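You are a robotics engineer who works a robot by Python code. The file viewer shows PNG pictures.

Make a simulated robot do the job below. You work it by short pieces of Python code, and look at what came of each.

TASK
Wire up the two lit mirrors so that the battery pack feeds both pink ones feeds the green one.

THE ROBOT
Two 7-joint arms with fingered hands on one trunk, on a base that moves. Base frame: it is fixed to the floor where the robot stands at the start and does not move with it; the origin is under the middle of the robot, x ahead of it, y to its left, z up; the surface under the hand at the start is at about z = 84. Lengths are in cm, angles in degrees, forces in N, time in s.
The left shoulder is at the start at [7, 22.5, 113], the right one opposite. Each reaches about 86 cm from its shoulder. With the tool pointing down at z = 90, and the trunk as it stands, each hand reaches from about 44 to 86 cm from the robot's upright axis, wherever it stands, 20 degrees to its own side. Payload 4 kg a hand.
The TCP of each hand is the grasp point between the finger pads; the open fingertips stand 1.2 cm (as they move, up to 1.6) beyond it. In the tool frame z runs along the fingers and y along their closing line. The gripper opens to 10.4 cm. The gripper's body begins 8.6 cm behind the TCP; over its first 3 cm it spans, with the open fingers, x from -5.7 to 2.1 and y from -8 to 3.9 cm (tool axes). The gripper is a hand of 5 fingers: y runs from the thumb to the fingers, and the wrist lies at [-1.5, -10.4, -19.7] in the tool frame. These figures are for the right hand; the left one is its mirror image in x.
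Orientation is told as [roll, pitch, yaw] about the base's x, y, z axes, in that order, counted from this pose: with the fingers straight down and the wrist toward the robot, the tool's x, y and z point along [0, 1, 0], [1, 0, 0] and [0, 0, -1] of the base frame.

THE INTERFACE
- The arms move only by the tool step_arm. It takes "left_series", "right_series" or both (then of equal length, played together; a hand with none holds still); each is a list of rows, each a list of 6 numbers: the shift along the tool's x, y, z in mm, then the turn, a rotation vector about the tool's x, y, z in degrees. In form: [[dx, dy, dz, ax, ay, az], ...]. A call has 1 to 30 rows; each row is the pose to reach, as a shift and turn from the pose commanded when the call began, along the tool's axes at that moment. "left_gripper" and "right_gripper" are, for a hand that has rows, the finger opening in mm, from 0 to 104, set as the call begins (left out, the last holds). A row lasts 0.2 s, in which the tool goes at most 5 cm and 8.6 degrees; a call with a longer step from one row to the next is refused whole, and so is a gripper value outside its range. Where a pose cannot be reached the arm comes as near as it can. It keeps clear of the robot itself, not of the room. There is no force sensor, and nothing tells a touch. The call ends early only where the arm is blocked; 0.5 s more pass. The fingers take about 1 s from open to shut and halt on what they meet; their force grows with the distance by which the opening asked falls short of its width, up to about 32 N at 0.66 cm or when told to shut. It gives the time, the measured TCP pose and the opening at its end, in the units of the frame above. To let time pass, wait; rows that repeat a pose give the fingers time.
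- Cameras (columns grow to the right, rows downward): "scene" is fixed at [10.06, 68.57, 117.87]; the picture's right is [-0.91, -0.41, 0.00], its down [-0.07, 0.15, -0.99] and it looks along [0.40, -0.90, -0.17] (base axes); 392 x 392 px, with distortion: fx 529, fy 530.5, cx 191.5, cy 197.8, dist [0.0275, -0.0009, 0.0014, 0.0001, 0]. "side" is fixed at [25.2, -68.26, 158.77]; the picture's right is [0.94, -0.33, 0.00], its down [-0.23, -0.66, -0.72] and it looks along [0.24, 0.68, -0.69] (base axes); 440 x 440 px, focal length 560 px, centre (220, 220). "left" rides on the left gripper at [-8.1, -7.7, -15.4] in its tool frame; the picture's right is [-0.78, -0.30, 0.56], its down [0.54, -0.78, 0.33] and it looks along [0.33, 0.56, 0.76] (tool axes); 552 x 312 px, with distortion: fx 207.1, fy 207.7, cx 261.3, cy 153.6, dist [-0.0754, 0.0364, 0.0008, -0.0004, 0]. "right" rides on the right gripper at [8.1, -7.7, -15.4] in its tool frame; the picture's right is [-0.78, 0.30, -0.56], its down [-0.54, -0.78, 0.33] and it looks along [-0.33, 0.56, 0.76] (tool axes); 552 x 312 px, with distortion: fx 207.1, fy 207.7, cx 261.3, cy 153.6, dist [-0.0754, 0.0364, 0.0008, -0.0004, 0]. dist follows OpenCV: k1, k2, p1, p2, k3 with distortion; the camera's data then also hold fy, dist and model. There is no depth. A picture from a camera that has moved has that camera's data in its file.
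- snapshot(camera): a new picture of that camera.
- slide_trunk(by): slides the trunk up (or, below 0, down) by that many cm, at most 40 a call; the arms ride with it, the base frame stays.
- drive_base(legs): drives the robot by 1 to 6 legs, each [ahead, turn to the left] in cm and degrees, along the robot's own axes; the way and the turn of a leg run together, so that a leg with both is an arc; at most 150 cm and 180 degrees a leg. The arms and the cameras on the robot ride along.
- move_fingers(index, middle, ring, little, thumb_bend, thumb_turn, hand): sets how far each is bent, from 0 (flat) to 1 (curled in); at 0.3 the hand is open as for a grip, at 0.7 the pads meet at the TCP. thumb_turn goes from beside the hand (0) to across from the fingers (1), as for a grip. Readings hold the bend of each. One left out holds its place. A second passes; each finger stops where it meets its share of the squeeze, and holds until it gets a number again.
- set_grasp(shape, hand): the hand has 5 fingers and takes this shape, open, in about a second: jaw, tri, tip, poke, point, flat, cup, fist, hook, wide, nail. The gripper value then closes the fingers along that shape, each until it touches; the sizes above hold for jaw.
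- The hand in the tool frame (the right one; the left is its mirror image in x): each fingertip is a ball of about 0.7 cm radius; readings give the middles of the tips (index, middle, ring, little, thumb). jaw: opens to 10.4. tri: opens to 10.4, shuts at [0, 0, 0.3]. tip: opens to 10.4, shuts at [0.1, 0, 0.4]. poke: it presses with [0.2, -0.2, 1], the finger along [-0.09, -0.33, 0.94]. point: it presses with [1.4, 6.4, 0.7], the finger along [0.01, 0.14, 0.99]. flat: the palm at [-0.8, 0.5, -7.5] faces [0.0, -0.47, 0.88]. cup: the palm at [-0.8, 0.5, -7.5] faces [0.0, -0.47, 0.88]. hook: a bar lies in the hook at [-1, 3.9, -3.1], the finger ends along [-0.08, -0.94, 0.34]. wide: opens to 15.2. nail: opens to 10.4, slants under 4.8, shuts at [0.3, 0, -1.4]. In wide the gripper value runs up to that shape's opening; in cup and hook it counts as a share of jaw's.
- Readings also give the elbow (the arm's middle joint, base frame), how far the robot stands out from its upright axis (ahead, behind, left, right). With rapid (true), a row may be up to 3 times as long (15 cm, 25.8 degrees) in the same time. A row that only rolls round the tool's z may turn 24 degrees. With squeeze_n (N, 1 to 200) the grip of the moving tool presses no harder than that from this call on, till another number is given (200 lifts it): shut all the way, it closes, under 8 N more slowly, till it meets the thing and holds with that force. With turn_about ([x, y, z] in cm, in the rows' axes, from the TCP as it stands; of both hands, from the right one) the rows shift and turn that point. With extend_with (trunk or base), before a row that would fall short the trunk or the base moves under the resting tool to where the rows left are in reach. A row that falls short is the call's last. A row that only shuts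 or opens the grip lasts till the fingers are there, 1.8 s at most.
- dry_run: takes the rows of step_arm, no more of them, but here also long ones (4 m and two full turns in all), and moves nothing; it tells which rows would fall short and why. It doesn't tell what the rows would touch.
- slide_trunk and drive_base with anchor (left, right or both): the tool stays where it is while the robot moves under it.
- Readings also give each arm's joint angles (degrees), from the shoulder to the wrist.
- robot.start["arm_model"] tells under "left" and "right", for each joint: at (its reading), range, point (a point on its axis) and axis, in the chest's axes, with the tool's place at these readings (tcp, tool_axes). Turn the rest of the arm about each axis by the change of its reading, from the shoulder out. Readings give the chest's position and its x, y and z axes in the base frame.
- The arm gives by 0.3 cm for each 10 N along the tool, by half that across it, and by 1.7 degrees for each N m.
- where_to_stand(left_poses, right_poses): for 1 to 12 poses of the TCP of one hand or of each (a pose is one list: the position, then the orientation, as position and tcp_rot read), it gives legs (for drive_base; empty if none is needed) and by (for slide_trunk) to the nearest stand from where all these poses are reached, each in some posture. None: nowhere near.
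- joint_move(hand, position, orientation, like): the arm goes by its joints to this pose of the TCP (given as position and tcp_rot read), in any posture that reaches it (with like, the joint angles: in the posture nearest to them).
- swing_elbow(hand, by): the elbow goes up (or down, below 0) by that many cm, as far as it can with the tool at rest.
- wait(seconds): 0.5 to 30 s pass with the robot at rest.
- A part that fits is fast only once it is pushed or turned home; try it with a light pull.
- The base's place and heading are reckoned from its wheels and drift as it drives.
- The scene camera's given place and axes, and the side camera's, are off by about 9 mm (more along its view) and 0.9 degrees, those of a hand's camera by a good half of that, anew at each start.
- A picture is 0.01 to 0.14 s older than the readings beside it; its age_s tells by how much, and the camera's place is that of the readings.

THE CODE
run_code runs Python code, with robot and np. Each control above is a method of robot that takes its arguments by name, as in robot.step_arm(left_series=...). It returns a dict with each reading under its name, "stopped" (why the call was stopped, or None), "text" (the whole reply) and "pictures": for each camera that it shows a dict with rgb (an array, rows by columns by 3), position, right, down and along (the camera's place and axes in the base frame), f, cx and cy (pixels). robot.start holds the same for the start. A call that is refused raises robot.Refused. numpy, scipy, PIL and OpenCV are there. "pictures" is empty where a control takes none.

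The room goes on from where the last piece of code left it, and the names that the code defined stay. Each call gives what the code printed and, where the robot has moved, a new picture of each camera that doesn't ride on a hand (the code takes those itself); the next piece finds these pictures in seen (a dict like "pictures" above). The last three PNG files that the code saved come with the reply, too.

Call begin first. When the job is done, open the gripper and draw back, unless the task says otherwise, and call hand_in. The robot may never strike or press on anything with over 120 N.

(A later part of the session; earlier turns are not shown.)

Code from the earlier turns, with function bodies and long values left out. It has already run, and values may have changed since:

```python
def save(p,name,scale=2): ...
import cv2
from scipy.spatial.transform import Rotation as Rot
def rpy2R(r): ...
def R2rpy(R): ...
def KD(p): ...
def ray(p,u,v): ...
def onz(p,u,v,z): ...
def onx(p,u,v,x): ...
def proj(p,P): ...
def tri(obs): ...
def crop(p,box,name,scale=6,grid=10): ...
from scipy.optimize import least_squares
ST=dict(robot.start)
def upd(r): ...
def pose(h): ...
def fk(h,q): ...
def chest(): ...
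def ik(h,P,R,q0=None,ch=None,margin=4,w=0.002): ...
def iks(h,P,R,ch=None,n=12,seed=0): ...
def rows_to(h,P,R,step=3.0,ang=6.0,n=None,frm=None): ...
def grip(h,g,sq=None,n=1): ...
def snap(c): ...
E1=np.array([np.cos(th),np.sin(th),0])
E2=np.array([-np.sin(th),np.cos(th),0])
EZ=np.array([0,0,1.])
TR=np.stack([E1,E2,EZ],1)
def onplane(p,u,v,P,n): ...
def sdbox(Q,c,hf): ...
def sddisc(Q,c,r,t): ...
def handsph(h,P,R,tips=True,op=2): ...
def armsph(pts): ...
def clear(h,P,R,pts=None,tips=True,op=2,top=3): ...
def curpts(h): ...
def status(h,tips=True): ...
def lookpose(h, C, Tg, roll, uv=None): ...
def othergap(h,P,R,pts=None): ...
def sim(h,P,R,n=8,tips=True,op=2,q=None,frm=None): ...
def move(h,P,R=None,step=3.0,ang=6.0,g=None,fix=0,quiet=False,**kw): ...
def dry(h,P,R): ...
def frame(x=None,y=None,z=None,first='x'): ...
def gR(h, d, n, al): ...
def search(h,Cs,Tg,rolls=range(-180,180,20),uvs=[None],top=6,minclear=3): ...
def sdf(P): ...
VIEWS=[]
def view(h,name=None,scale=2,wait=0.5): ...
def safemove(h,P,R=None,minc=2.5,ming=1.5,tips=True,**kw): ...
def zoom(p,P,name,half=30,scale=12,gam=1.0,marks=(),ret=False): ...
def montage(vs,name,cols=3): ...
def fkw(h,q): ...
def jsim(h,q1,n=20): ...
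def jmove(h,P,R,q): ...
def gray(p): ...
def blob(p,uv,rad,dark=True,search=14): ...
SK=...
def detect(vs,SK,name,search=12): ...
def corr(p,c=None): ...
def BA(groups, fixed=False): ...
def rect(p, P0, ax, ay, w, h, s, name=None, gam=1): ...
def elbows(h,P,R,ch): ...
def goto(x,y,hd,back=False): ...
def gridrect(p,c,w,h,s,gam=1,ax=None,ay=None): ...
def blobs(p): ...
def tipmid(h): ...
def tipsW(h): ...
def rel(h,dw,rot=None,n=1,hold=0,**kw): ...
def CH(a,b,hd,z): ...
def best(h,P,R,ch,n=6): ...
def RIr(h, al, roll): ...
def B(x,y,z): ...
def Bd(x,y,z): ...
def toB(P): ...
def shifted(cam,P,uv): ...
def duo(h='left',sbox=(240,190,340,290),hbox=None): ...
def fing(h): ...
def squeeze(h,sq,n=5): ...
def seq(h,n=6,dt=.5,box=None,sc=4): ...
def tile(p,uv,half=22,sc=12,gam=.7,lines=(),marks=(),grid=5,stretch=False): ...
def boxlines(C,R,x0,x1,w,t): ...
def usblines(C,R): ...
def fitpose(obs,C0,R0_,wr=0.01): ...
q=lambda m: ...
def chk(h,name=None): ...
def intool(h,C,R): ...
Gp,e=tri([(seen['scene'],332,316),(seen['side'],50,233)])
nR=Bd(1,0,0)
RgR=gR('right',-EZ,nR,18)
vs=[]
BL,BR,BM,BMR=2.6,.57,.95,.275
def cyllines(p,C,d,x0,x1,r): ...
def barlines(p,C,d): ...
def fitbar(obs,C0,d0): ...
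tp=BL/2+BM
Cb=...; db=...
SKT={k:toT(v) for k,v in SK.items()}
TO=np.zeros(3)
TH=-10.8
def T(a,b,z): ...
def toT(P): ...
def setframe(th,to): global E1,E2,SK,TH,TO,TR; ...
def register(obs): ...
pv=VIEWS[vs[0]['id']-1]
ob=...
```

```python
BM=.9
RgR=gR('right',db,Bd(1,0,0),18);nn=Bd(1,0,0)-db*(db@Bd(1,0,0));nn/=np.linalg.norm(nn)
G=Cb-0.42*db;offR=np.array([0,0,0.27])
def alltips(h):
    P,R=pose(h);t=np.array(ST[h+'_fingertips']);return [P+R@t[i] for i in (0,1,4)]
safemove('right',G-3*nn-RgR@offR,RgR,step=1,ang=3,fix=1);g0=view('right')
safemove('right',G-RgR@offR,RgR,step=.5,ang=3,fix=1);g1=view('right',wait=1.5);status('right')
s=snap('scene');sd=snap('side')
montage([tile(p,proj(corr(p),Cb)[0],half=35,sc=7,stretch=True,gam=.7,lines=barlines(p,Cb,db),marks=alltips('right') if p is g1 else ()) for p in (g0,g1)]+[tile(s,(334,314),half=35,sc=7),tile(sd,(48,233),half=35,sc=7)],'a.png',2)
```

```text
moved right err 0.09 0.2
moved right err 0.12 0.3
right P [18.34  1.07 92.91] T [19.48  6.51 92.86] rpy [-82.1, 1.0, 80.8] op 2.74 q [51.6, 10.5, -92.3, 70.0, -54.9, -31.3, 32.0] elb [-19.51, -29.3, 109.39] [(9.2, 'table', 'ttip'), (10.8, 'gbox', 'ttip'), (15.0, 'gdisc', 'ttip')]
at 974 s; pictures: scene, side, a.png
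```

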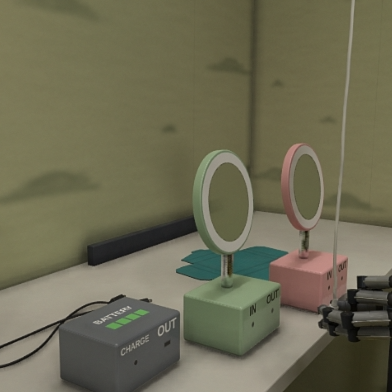

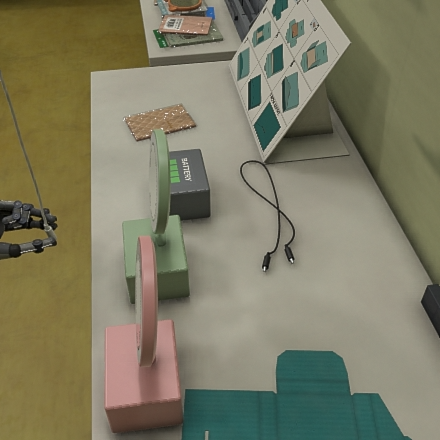

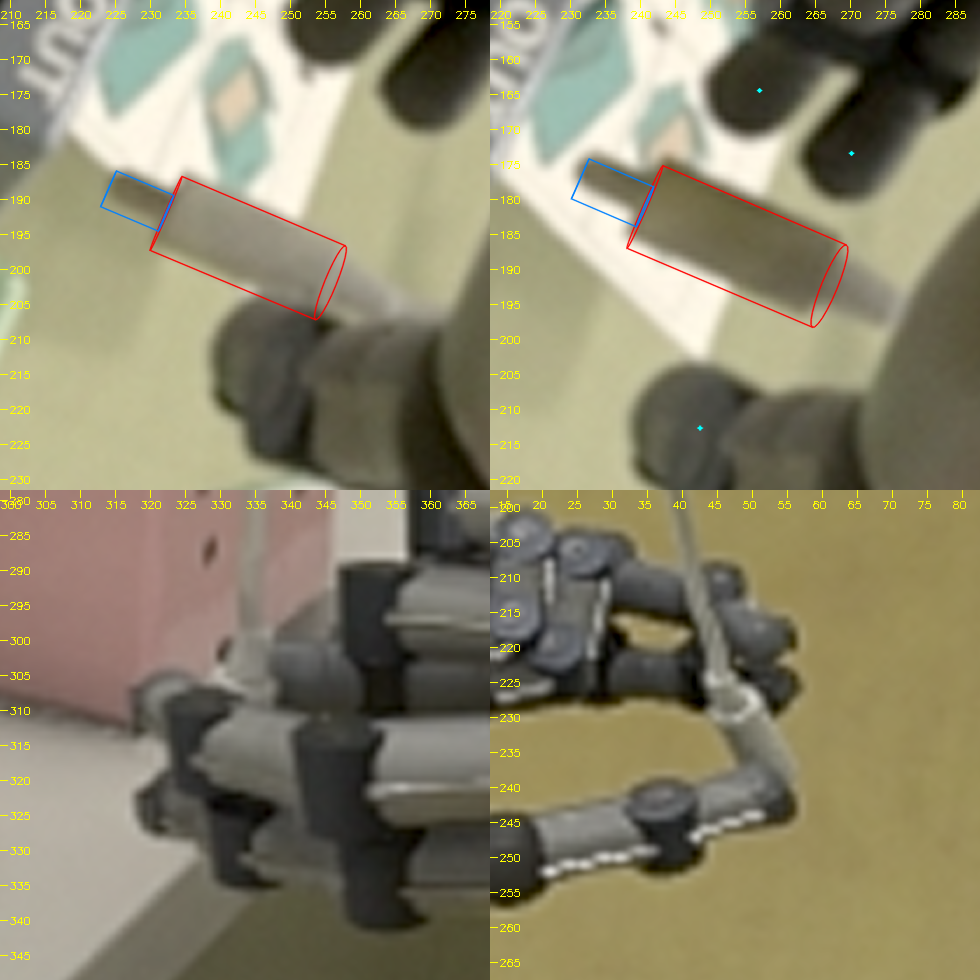

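```python
rel('right',db*0.12,n=1)
grip('right',0,sq=8,n=6);upd(robot.wait(seconds=1.5));fing('right');g2=view('right')
squeeze('right',14);upd(robot.wait(seconds=3));fing('right');g3=view('right');sd=snap('side')
montage([tile(g2,(254,190),half=35,sc=7,stretch=True,gam=.7,lines=barlines(g2,Cb,db),marks=alltips('right')),tile(g3,(254,190),half=35,sc=7,stretch=True,gam=.7),tile(sd,(48,233),half=35,sc=7)],'a.png',3)
```

```text
op 0.42 [0.93, 0.99, 0.5] [-0.92, 1.05, 0.46] [-0.04, -1.12, 0.31] [0.66, 0.68, 1.0, 1.0, 0.68, 1.0]
op 0.47 [0.85, 1.0, 0.43] [-0.93, 0.93, 0.39] [0.08, -1.04, 0.33] [0.67, 0.69, 1.0, 1.0, 0.68, 1.0]
at 986 s; pictures: scene, side, a.png
```

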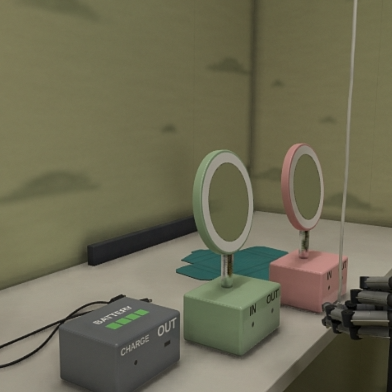

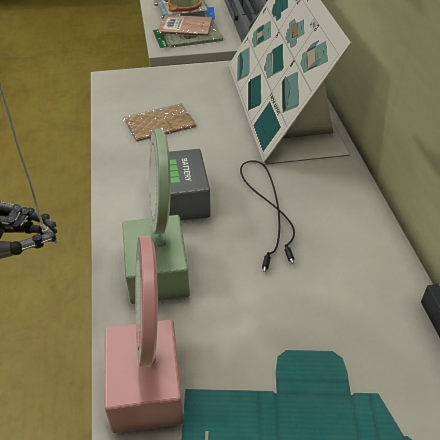

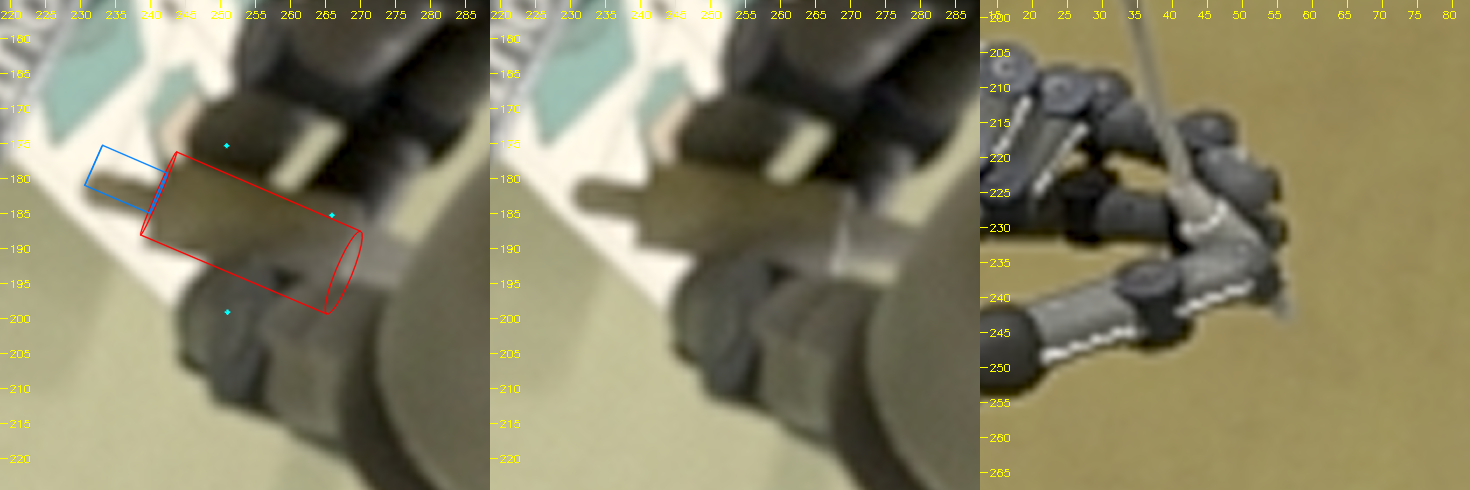

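```python
P,R=pose('left');safemove('left',P+[0,0,-12],step=1)
ims=[]
for w in [.5,5,15]:
    upd(robot.wait(seconds=w));ims.append(tile(view('right',wait=0),(254,190),half=35,sc=7,stretch=True,gam=.7));fing('right')
ims+=[tile(snap('side'),(48,233),half=35,sc=7),tile(snap('scene'),(334,314),half=35,sc=7),tile(view('left',wait=0),(265,198),half=35,sc=7)]
montage(ims,'a.png',3)
```

```text
moved left err 0.22 0.1
op 0.33 [0.89, 0.88, 0.53] [-0.93, 0.93, 0.39] [0.08, -1.04, 0.33] [0.67, 0.69, 1.0, 1.0, 0.68, 1.0]
op 0.33 [1.03, 1.01, 0.36] [-0.83, 0.8, 0.39] [-0.29, -0.85, 0.22] [0.67, 0.69, 1.0, 1.0, 0.68, 1.0]
op 0.33 [1.03, 1.01, 0.36] [-0.83, 0.8, 0.39] [-0.29, -0.85, 0.22] [0.67, 0.69, 1.0, 1.0, 0.68, 1.0]
at 1011 s; pictures: scene, side, a.png
```

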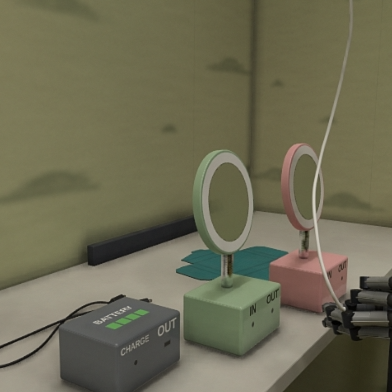

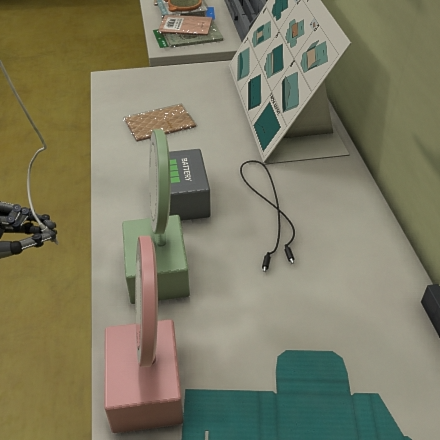

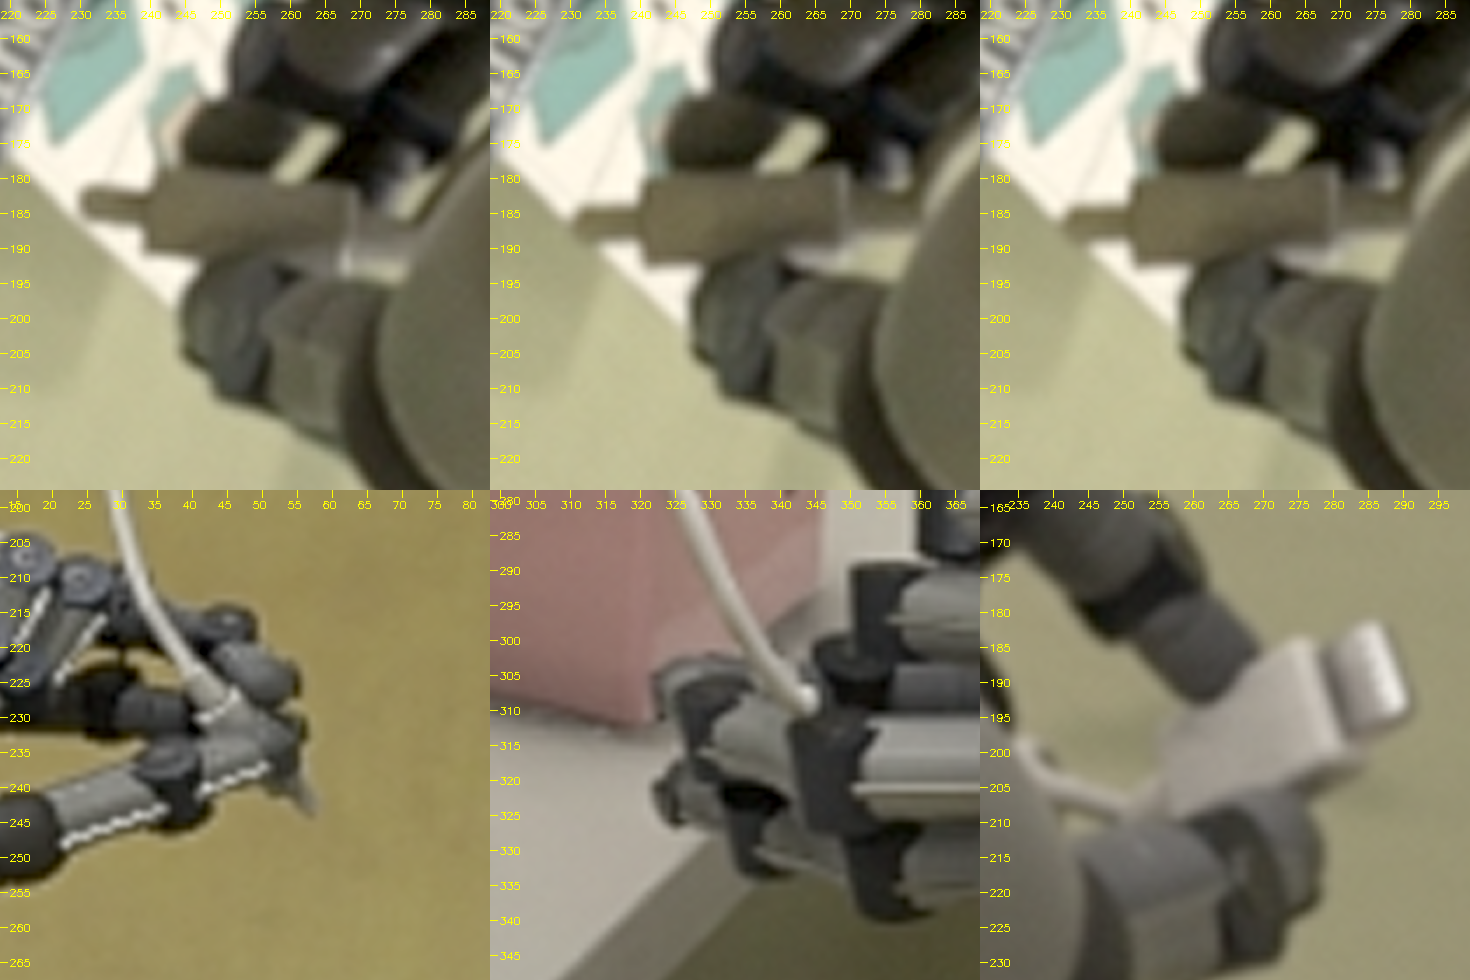

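```python
safemove('left',B(62,14,-2),gR('left',Bd(0,-1,.2),Bd(.8,0,-1),35),step=1.5,ang=3)
safemove('right',B(55,-4,-28),gR('right',Bd(0,.3,-1),Bd(1,0,0),25),step=1,ang=3);status('right')
safemove('right',B(56,-10,-22),gR('right',Bd(0,1,0),Bd(.5,0,-1),45),step=1,ang=3);status('right')
m0=view('right','a.png');view('left','b.png');fing('right')
```

```text
moved left err 0.25 0.2
moved right err 0.2 0.0
right P [  6.67 -10.8  101.35] T [ 10.47  -7.49 101.3 ] rpy [-65.0, -16.7, 80.7] op 0.32 q [53.2, 45.9, -88.2, 113.9, -37.3, -28.0, 37.2] elb [-28.35, -46.24, 114.97] [(19.7, 'pbox', 'ttip'), (20.8, 'pdisc', 'ttip'), (21.1, 'table', 'ttip')]
moved right err 0.29 0.2
right P [  6.3  -16.81 107.3 ] T [ 11.33 -13.45 107.25] rpy [44.9, -26.4, -9.2] op 0.32 q [43.1, 56.5, -62.1, 116.2, 9.0, -22.1, 96.7] elb [-34.35, -49.8, 115.98] [(17.2, 'pdisc', 'little'), (20.6, 'pstem', 'little'), (21.2, 'pbox', 'little')]
op 0.32 [1.03, 1.01, 0.36] [-0.76, 0.67, 0.28] [-0.29, -0.85, 0.22] [0.67, 0.7, 1.0, 1.0, 0.69, 1.0]
at 1027 s; pictures: scene, side, a.png, b.png
```

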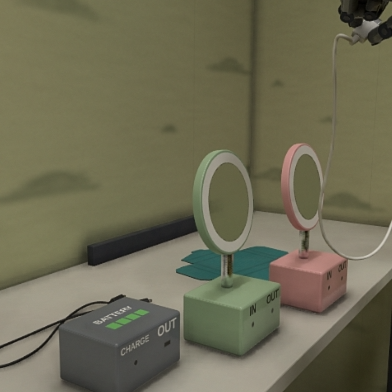

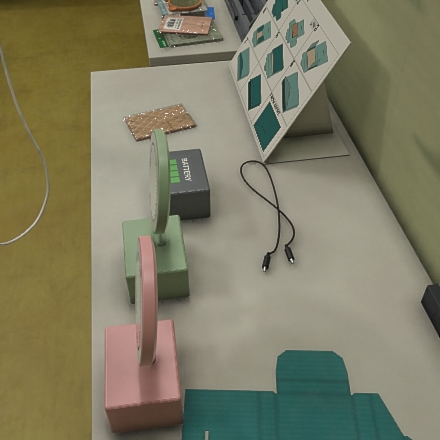

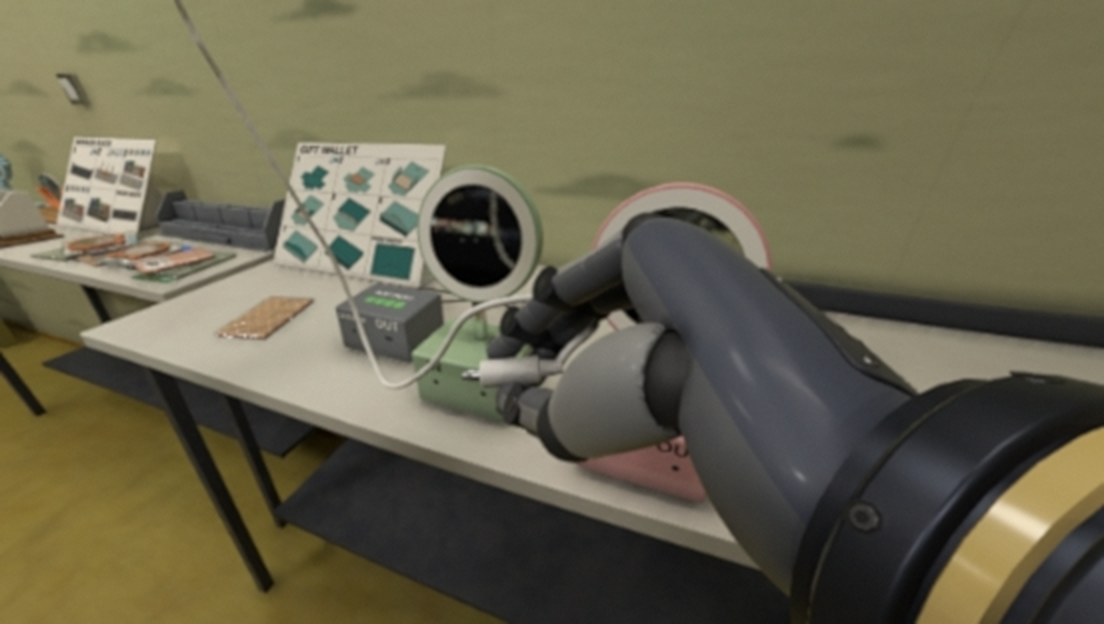

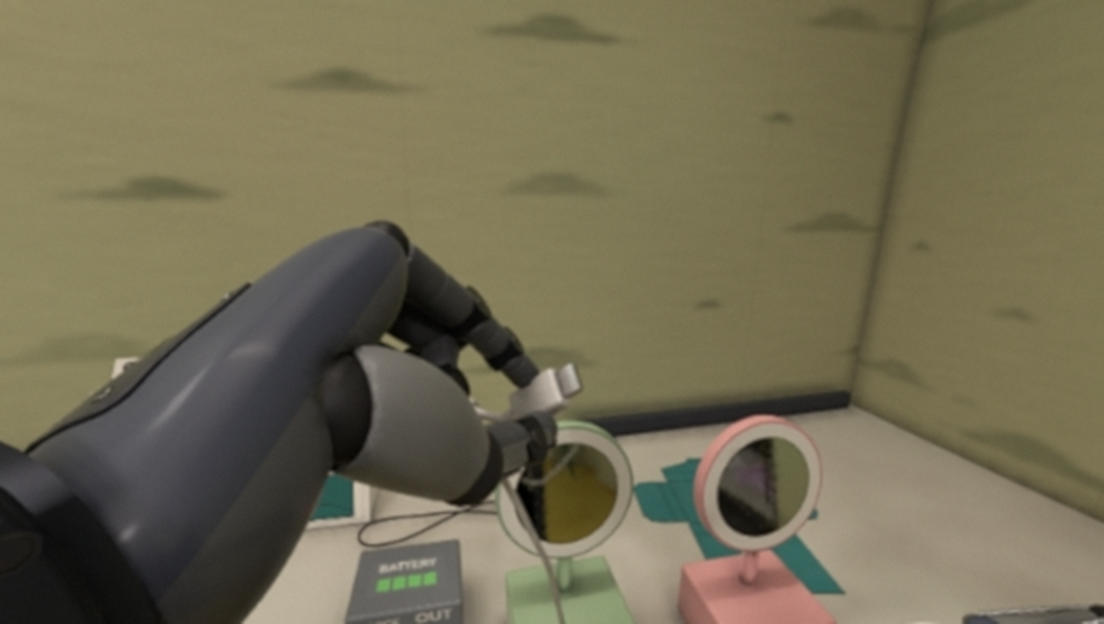

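```python
safemove('right',B(50,-8,-18),step=1)
PR,RR=pose('right')
o=search('left',[PR+Bd(-3,14,-1),PR+Bd(-8,11,-3)],PR,rolls=range(-60,61,30),uvs=[(430,150),(470,150)],top=6)
```

```text
moved right err 0.24 0.0
-5 [ -5.21  -2.05 108.49] (430, 150) 0 [ 12.2  -10.09 107.96] [-76.78 -54.07  18.81] {'err': np.float64(0.0), 'worst': (15.8, 'pdisc', 'itip', np.float64(1.0)), 'og': 9.0, 'q': array([ 13.,   4., -26.,  91.,  -3.,  12.,  51.]), 'elb': array([-28.,  23.,  98.])} (16.0, 'pdisc', 'itip') 25
-5 [ -5.21  -2.05 108.49] (470, 150) 0 [ 12.93  -8.26 107.7 ] [-77.07 -52.86  24.97] {'err': np.float64(0.0), 'worst': (16.3, 'pdisc', 'itip', np.float64(1.0)), 'og': 9.8, 'q': array([  9.,  -0., -20.,  92.,  -8.,  11.,  51.]), 'elb': array([-30.,  21.,  97.])} (16.4, 'pdisc', 'itip') 25
-4 [  0.21   0.11 110.49] (470, 150) 0 [ 14.25 -12.66 107.7 ] [-63.35 -51.79  -9.83] {'err': np.float64(0.0), 'worst': (12.5, 'pdisc', 'itip', np.float64(1.0)), 'og': 10.1, 'q': array([ 38.,  23., -54.,  81.,  22.,  16.,  56.]), 'elb': array([-15.,  31., 106.])} (12.8, 'pdisc', 'itip') 26
0 [  0.21   0.11 110.49] (470, 150) -30 [ 10.62 -13.28 101.51] [-70.72 -22.41  -7.38] {'err': np.float64(0.0), 'worst': (14.8, 'pdisc', 'index', np.float64(1.0)), 'og': 9.4, 'q': array([ 34.,  24., -57.,  86.,  35.,   1.,  67.]), 'elb': array([-17.,  32., 105.])} (14.8, 'pdisc', 'index') 30
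0 [ -5.21  -2.05 108.49] (470, 150) -30 [ 10.27 -11.1  101.65] [-79.79 -23.65  20.11] {'err': np.float64(0.0), 'worst': (16.5, 'pdisc', 'itip', np.float64(1.0)), 'og': 9.8, 'q': array([  5.,  -2., -23.,  93.,  -3.,  -2.,  69.]), 'elb': array([-32.,  20.,  97.])} (16.8, 'pdisc', 'itip') 30
1 [  0.21   0.11 110.49] (430, 150) 0 [ 12.85 -14.07 107.76] [-63.09 -52.1  -16.09] {'err': np.float64(0.0), 'worst': (12.4, 'pdisc', 'little', np.float64(1.0)), 'og': 9.0, 'q': array([ 44.,  24., -63.,  78.,  25.,  21.,  59.]), 'elb': array([-13.,  31., 108.])} (12.4, 'pdisc', 'little') 31
at 1029 s; pictures: scene, side
```

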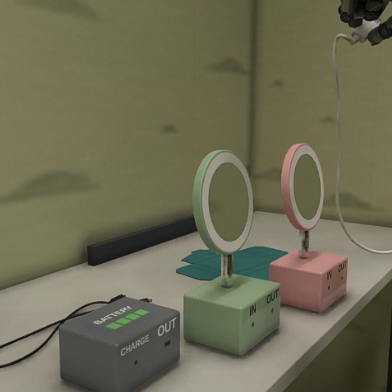

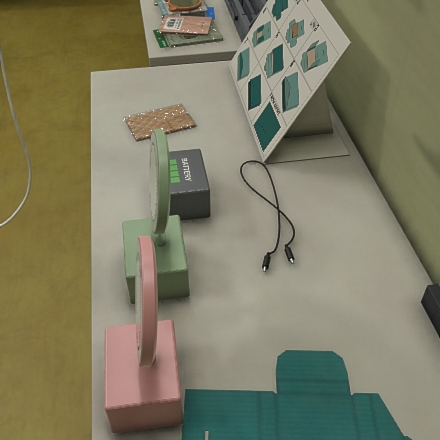

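```python
safemove('left',o[2][4],o[2][5],step=1.5,ang=3);m1=view('left','a.png')
safemove('left',o[1][4],o[1][5],step=1.5,ang=3);m2=view('left');m0=view('right',wait=0)
PR,RR=pose('right')
montage([tile(p,proj(corr(p),PR)[0],half=65,sc=4,gam=.7,grid=10,marks=alltips('right')) for p in (m1,m2)]+[tile(m0,(254,190),half=32,sc=8,gam=.7)|{'rgb':cv2.resize(tile(m0,(254,190),half=32,sc=8,gam=.7)['rgb'],(520,520))}],'b.png',3)
```

```text
moved left err 0.07 0.0
moved left err 0.15 0.4
at 1037 s; pictures: scene, side, a.png, b.png
```

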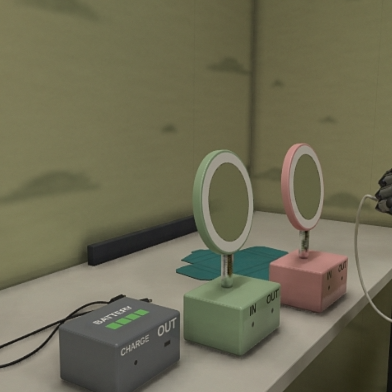

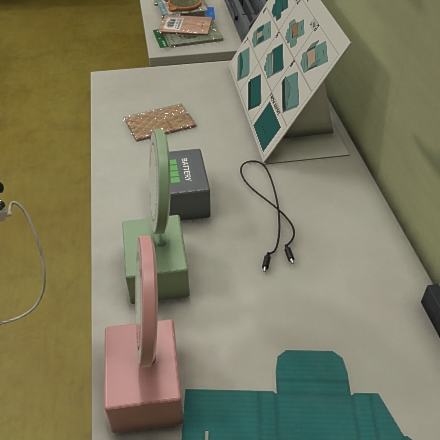

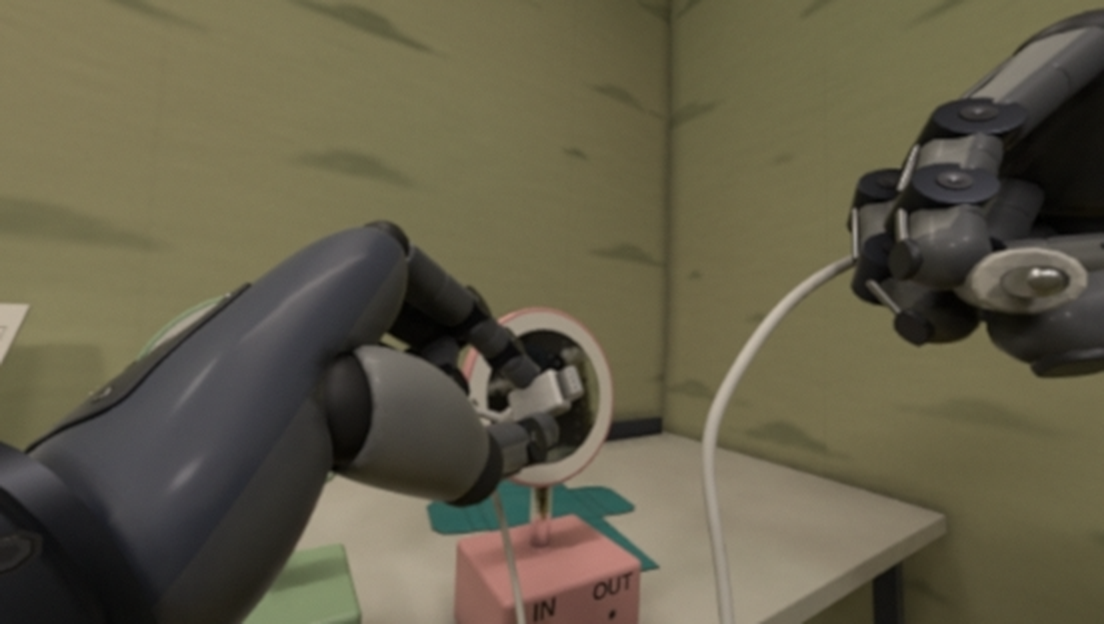

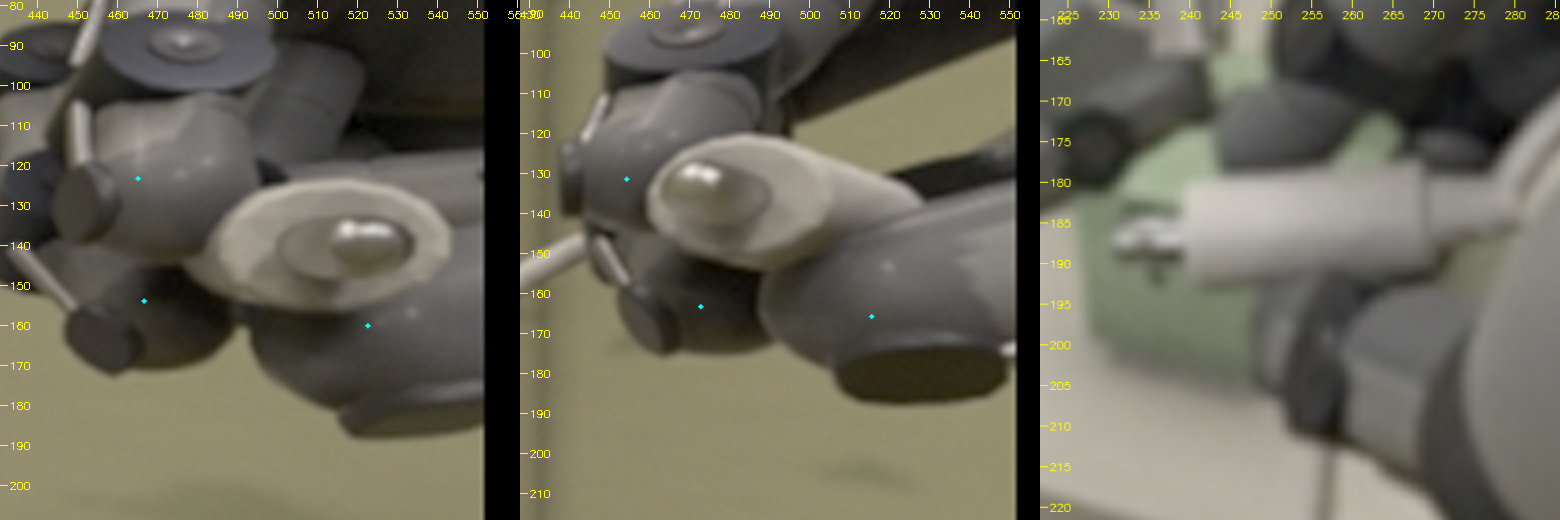

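```python
tp=BL/2+BM
Cb,db=fitbar([(m1,tp,(525,140)),(m1,BL/2,(512.5,140)),(m2,tp,(470.5,133.5)),(m2,BL/2,(482.5,137)),(m0,tp,(230.5,186.7)),(m0,BL/2,(240,186.2)),(m0,-BL/2,(269.5,184.5))]+[(m0,0,(254.6,185.3))]*2,PR,RR@[.7,0,.7])
def barintool(h,C,d):
    P,Rh=pose(h);c=Rh.T@(C-P);r=Rh.T@d;print('centre',c,'axis',r,'alpha',np.degrees(np.arctan2(r[2],r[0]*(1 if h=='right' else -1))).round(1),'yaw',np.degrees(np.arcsin(r[1])).round(1));return c,r
cR,aR=barintool('right',Cb,db)
montage([tile(p,proj(corr(p),Cb)[0],half=52,sc=5,gam=.7,grid=10,lines=barlines(p,Cb,db)) for p in (m1,m2)]+[tile(m0,(254,190),half=26,sc=10,gam=.7,lines=barlines(m0,Cb,db))],'b.png',3)
```

```text
res 3.82 1.77
centre [ 0.47 -0.02 -0.07] axis [ 0.66 -0.36  0.66] alpha 44.9 yaw -20.9
at 1037 s; pictures: b.png
```

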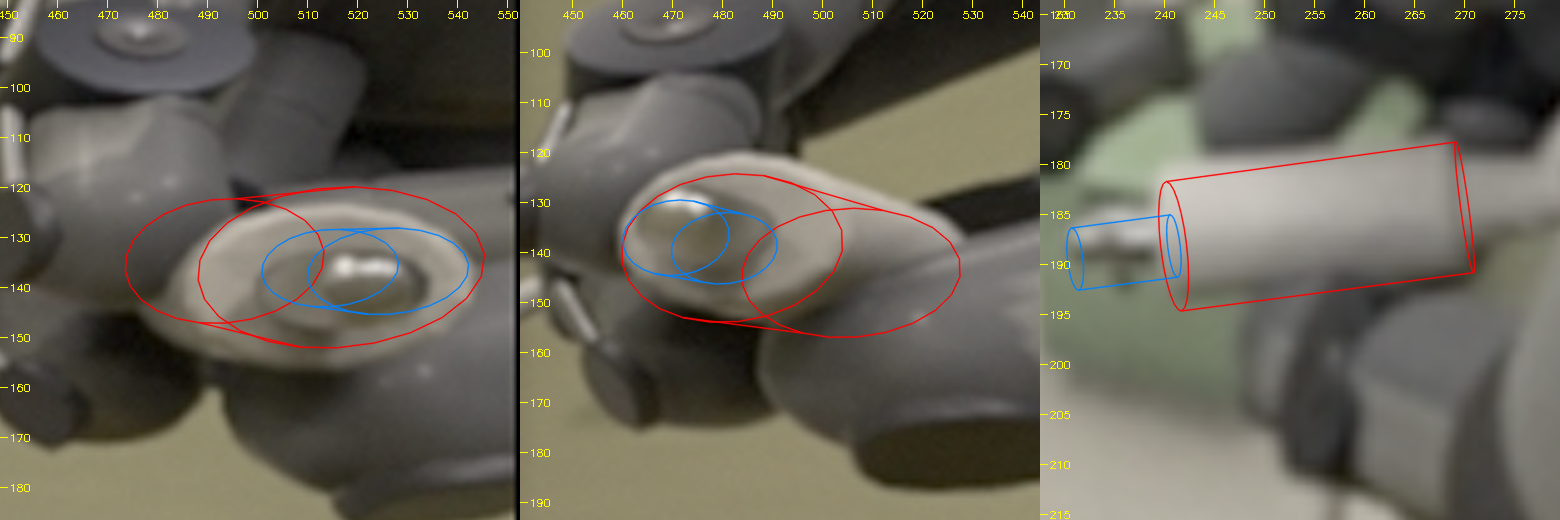

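```python
def fitpose(obs,C0,R0_,wr=0.01,sig=0.1,px=.5):
    ids=sorted({id(o[0]) for o in obs});pcs={id(o[0]):corr(o[0]) for o in obs}
    def f(x):
        R=Rot.from_rotvec(x[3:6]).as_matrix()@R0_
        r=[(proj(pcs[id(p)],C0+x[:3]+x[6+3*ids.index(id(p)):9+3*ids.index(id(p))]+R@np.array(m))[0]-uv)/px for p,m,uv in obs]
        return np.r_[np.concatenate(r),wr*x[3:6],x[6:]/sig]
    s=least_squares(f,np.zeros(6+3*len(ids)));e=s.fun[:2*len(obs)]*px;print('res',np.abs(e).max().round(2),np.sqrt((e**2).mean()).round(2),'shifts',s.x[6:])
    global SHIFT;SHIFT={k:s.x[6+3*i:9+3*i] for i,k in enumerate(ids)}
    return C0+s.x[:3],Rot.from_rotvec(s.x[3:6]).as_matrix()@R0_
Cb,db=fitbar([(m1,tp-.1,(524,140)),(m1,BL/2,(512.5,140)),(m2,tp-.1,(471.5,133.5)),(m2,BL/2,(482.5,137)),(m0,tp,(230.5,186.7)),(m0,BL/2,(240,186.2)),(m0,-BL/2,(269.5,184.5))]+[(m0,0,(254.6,185.3))]*2,PR,RR@[.7,0,.7])
cR,aR=barintool('right',Cb,db)
montage([tile(p,proj(corr(p),Cb)[0],half=52,sc=5,gam=.7,grid=10,lines=barlines(p,Cb+SHIFT[id(p)],db)) for p in (m1,m2)]+[tile(m0,(254,190),half=26,sc=10,gam=.7,lines=barlines(m0,Cb+SHIFT[id(m0)],db))],'b.png',3)
def insR(h,ax,roll,tgt=None):
    # hand rotation that lays tool-frame axis ax along tgt; roll 0: tool z in the vertical plane; roll>0 thumb up
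    tgt=E1 if tgt is None else tgt
    s=1 if h=='right' else -1
    nt=np.array([-s*.7,0,.7]);nt=nt-ax*(nt@ax);nt/=np.linalg.norm(nt)
    n=-EZ*np.cos(np.radians(roll))+s*E2*np.sin(np.radians(roll))
    return frame(x=tgt,z=n)@frame(x=ax,z=nt).T
for st in [(-33,-5,0,128),(-30,-5,0,135),(-35,5,0,128)]:
  for roll in [-20,0,20,40]:
    R=insR('right',aR,roll);P=SK['pIN']-R@(cR+aR*BL/2)
    print(st,roll,toT(P+R@[-1.5,-10.4,-19.7]),toT(P+R@[8.1,-7.7,-15.4]),clear('right',P,R,tips=False),best('right',P,R,(T(*st[:2],st[3]),TR),4))
```

```text
res 1.05 0.49 shifts [-0.1   0.01  0.05  0.09 -0.02  0.11  0.01  0.01 -0.16]
centre [ 0.49 -0.07  0.06] axis [ 0.71 -0.32  0.62] alpha 41.3 yaw -18.8
(-33, -5, 0, 128) -20 [16.56  2.43 95.46] [ 25.2   -1.85 100.45] [(1.8, 'pbox', 'thumb'), (3.7, 'table', 'thumb'), (7.1, 'gbox', 'thenar')] (4, [40, -13, -56, 41, -39, -111, 160], [-5.0, -18.0, 104.0])
(-33, -5, 0, 128) 0 [ 16.56  -1.2  101.3 ] [ 25.2   -6.93 104.52] [(1.7, 'pbox', 'thumb'), (3.9, 'table', 'ring'), (5.4, 'pdisc', 'cam')] (4, [38, -4, -53, 63, -24, -111, 161], [-5.0, -24.0, 103.0])
(-33, -5, 0, 128) 20 [ 16.56  -6.62 105.54] [ 25.2  -13.1  106.61] [(1.7, 'pbox', 'thumb'), (3.6, 'table', 'ring'), (4.4, 'pdisc', 'cam')] (6, [38, 5, -51, 77, -4, -107, 166], [-5.0, -29.0, 103.0])
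(-33, -5, 0, 128) 40 [ 16.56 -13.16 107.68] [ 25.2  -19.62 106.46] [(1.8, 'pbox', 'thumb'), (3.3, 'table', 'ring'), (4.4, 'pdisc', 'cam')] (4, [34, 12, -43, 87, 10, -98, 168], [-7.0, -33.0, 102.0])
(-30, -5, 0, 135) -20 [16.56  2.43 95.46] [ 25.2   -1.85 100.45] [(1.8, 'pbox', 'thumb'), (3.7, 'table', 'thumb'), (7.1, 'gbox', 'thenar')] None
(-30, -5, 0, 135) 0 [ 16.56  -1.2  101.3 ] [ 25.2   -6.93 104.52] [(1.7, 'pbox', 'thumb'), (3.9, 'table', 'ring'), (5.4, 'pdisc', 'cam')] (5, [21, -18, -23, 57, -61, -92, 154], [-10.0, -16.0, 107.0])
(-30, -5, 0, 135) 20 [ 16.56  -6.62 105.54] [ 25.2  -13.1  106.61] [(1.7, 'pbox', 'thumb'), (3.6, 'table', 'ring'), (4.4, 'pdisc', 'cam')] (4, [29, 3, -49, 74, -12, -99, 168], [-6.0, -28.0, 107.0])
(-30, -5, 0, 135) 40 [ 16.56 -13.16 107.68] [ 25.2  -19.62 106.46] [(1.8, 'pbox', 'thumb'), (3.3, 'table', 'ring'), (4.4, 'pdisc', 'cam')] (4, [25, 10, -42, 84, 3, -90, 168], [-8.0, -32.0, 106.0])
(-35, 5, 0, 128) -20 [16.56  2.43 95.46] [ 25.2   -1.85 100.45] [(1.8, 'pbox', 'thumb'), (3.7, 'table', 'thumb'), (7.1, 'gbox', 'thenar')] (14, [29, -9, -27, 55, -66, -97, 145], [-11.0, -11.0, 100.0])
(-35, 5, 0, 128) 0 [ 16.56  -1.2  101.3 ] [ 25.2   -6.93 104.52] [(1.7, 'pbox', 'thumb'), (3.9, 'table', 'ring'), (5.4, 'pdisc', 'cam')] (12, [24, -11, -15, 71, -57, -91, 137], [-13.0, -11.0, 99.0])
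(-35, 5, 0, 128) 20 [ 16.56  -6.62 105.54] [ 25.2  -13.1  106.61] [(1.7, 'pbox', 'thumb'), (3.6, 'table', 'ring'), (4.4, 'pdisc', 'cam')] (13, [35, 16, -44, 82, -2, -101, 159], [-8.0, -25.0, 103.0])
(-35, 5, 0, 128) 40 [ 16.56 -13.16 107.68] [ 25.2  -19.62 106.46] [(1.8, 'pbox', 'thumb'), (3.3, 'table', 'ring'), (4.4, 'pdisc', 'cam')] (10, [34, 24, -39, 87, 19, -92, 162], [-9.0, -30.0, 103.0])
at 1037 s; pictures: b.png
```

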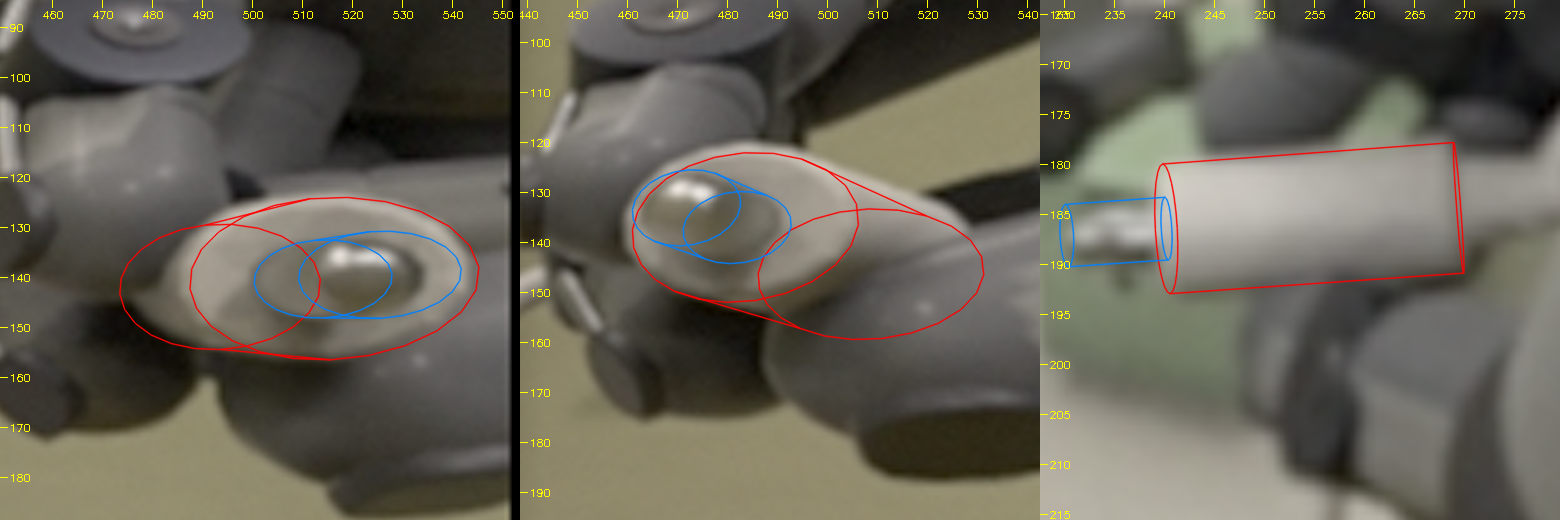

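```python
safemove('left',B(51,14,-16),gR('left',Bd(0,-1,.2),Bd(.8,0,-1),35),step=1.5,ang=3)
safemove('right',B(49,-10,-18),step=1.5);status('right');status('left')
W=T(-36,14,0);goto(W[0],W[1],TH-5);print(toT(ST['chest position']));status('left');status('right')
montage([chk('left'),chk('right')],'a.png',2)
```

```text
moved left err 0.15 0.4
moved right err 0.18 0.0
right P [ -0.76 -15.44 111.46] T [  4.14 -13.54 111.41] rpy [44.9, -26.4, -9.2] op 0.33 q [39.7, 64.6, -58.6, 133.7, 6.7, -31.4, 101.9] elb [-37.81, -51.86, 118.31] [(22.4, 'rwall', 'elbow'), (24.4, 'pdisc', 'little'), (28.9, 'pstem', 'little')]
left P [  5.43   7.6  113.45] T [  5.51  10.27 113.4 ] rpy [-49.0, -37.9, -0.4] op 0.81 q [0.9, 34.6, -8.2, 131.9, 32.7, -32.7, 43.5] elb [-31.59, 41.25, 102.27] [(28.2, 'gdisc', 'itip'), (32.9, 'gbox', 'itip'), (33.4, 'pdisc', 'itip')]
[[0, 62.43125521370068], [21.784747756278435, 0], [0, -69.98115061997117]] [-34.62, 19.78, -16.9] [-34.55, 19.77, 129.57]
[-36.11  14.05 129.52]
left P [ 18.31  18.33 113.6 ] T [ 15.93  23.4  113.55] rpy [-49.1, -38.0, -7.9] op 0.82 q [0.9, 34.5, -8.2, 131.9, 32.6, -32.7, 43.5] elb [-13.66, 56.25, 102.24] [(22.7, 'gdisc', 'itip'), (29.4, 'table', 'ttip'), (29.5, 'bbox', 'little')]
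right P [  9.24  -3.83 111.61] T [ 11.57  -0.14 111.56] rpy [44.9, -26.5, -16.7] op 0.33 q [39.6, 64.5, -58.5, 133.6, 6.9, -31.4, 101.8] elb [-32.44, -34.61, 118.03] [(19.0, 'pdisc', 'little'), (21.0, 'gdisc', 'ring'), (25.7, 'pbox', 'little')]
op 0.82 [-0.1, 1.08, 0.44] [0.74, -0.18, -5.85] [0.09, -1.49, 0.27] [0.66, 1.0, 1.0, 1.0, 0.65, 1.0]
op 0.33 [1.03, 1.01, 0.36] [-0.76, 0.67, 0.28] [-0.2, -0.85, 0.18] [0.67, 0.7, 1.0, 1.0, 0.69, 1.0]
at 1050 s; pictures: scene, side, a.png
```

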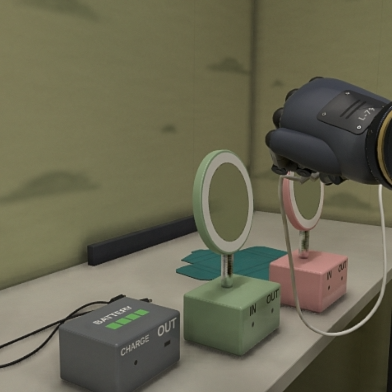

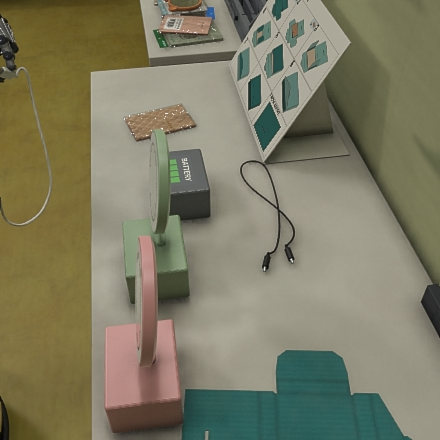

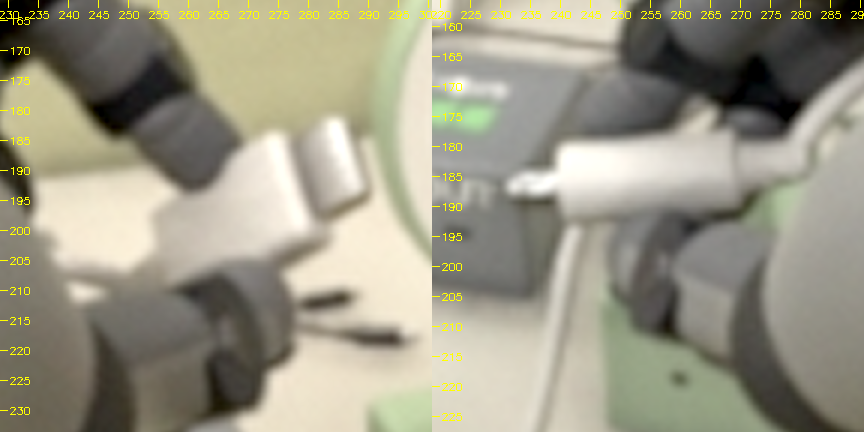

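```python
RIp=insR('right',aR,15)
tipR=cR+aR*(BL/2+BM)
def attip(Pt,R,tip): return np.array(Pt)-R@tip
print(sim('right',attip(SK['pIN']-10*E1+6*EZ,RIp,tipR),RIp,tips=False),sim('right',attip(SK['pIN'],RIp,tipR),RIp,tips=False))
safemove('left',T(12,16,104),step=1.5)
safemove('right',attip(SK['pIN']-12*E1+9*EZ,RIp,tipR),RIp,step=1.5,ang=4);status('right');i0=view('right','a.png');view('left','b.png')
```

```text
{'err': np.float64(0.0), 'worst': (13.8, 'pbox', 'thumb', np.float64(1.0)), 'og': 23.6, 'q': array([  24.,   24.,  -37.,  107.,   -8., -111.,  148.]), 'elb': array([-25., -20., 102.])} {'err': np.float64(0.0), 'worst': (2.5, 'pbox', 'thumb', np.float64(1.0)), 'og': 22.6, 'q': array([ 34.,  15., -38.,  75., -10., -93., 149.]), 'elb': array([-18., -16., 104.])}
moved left err 0.11 0.0
moved right err 0.23 0.2
right P [  7.94 -19.53  96.74] T [ 13.49 -15.78  96.69] rpy [36.7, 13.0, -120.9] op 0.28 q [18.1, 17.6, -27.6, 113.7, -18.3, -114.6, 135.9] elb [-25.76, -15.78, 100.02] [(14.5, 'pbox', 'ttip'), (15.7, 'table', 'ttip'), (17.5, 'pdisc', 'ttip')]
at 1059 s; pictures: scene, side, a.png, b.png
```

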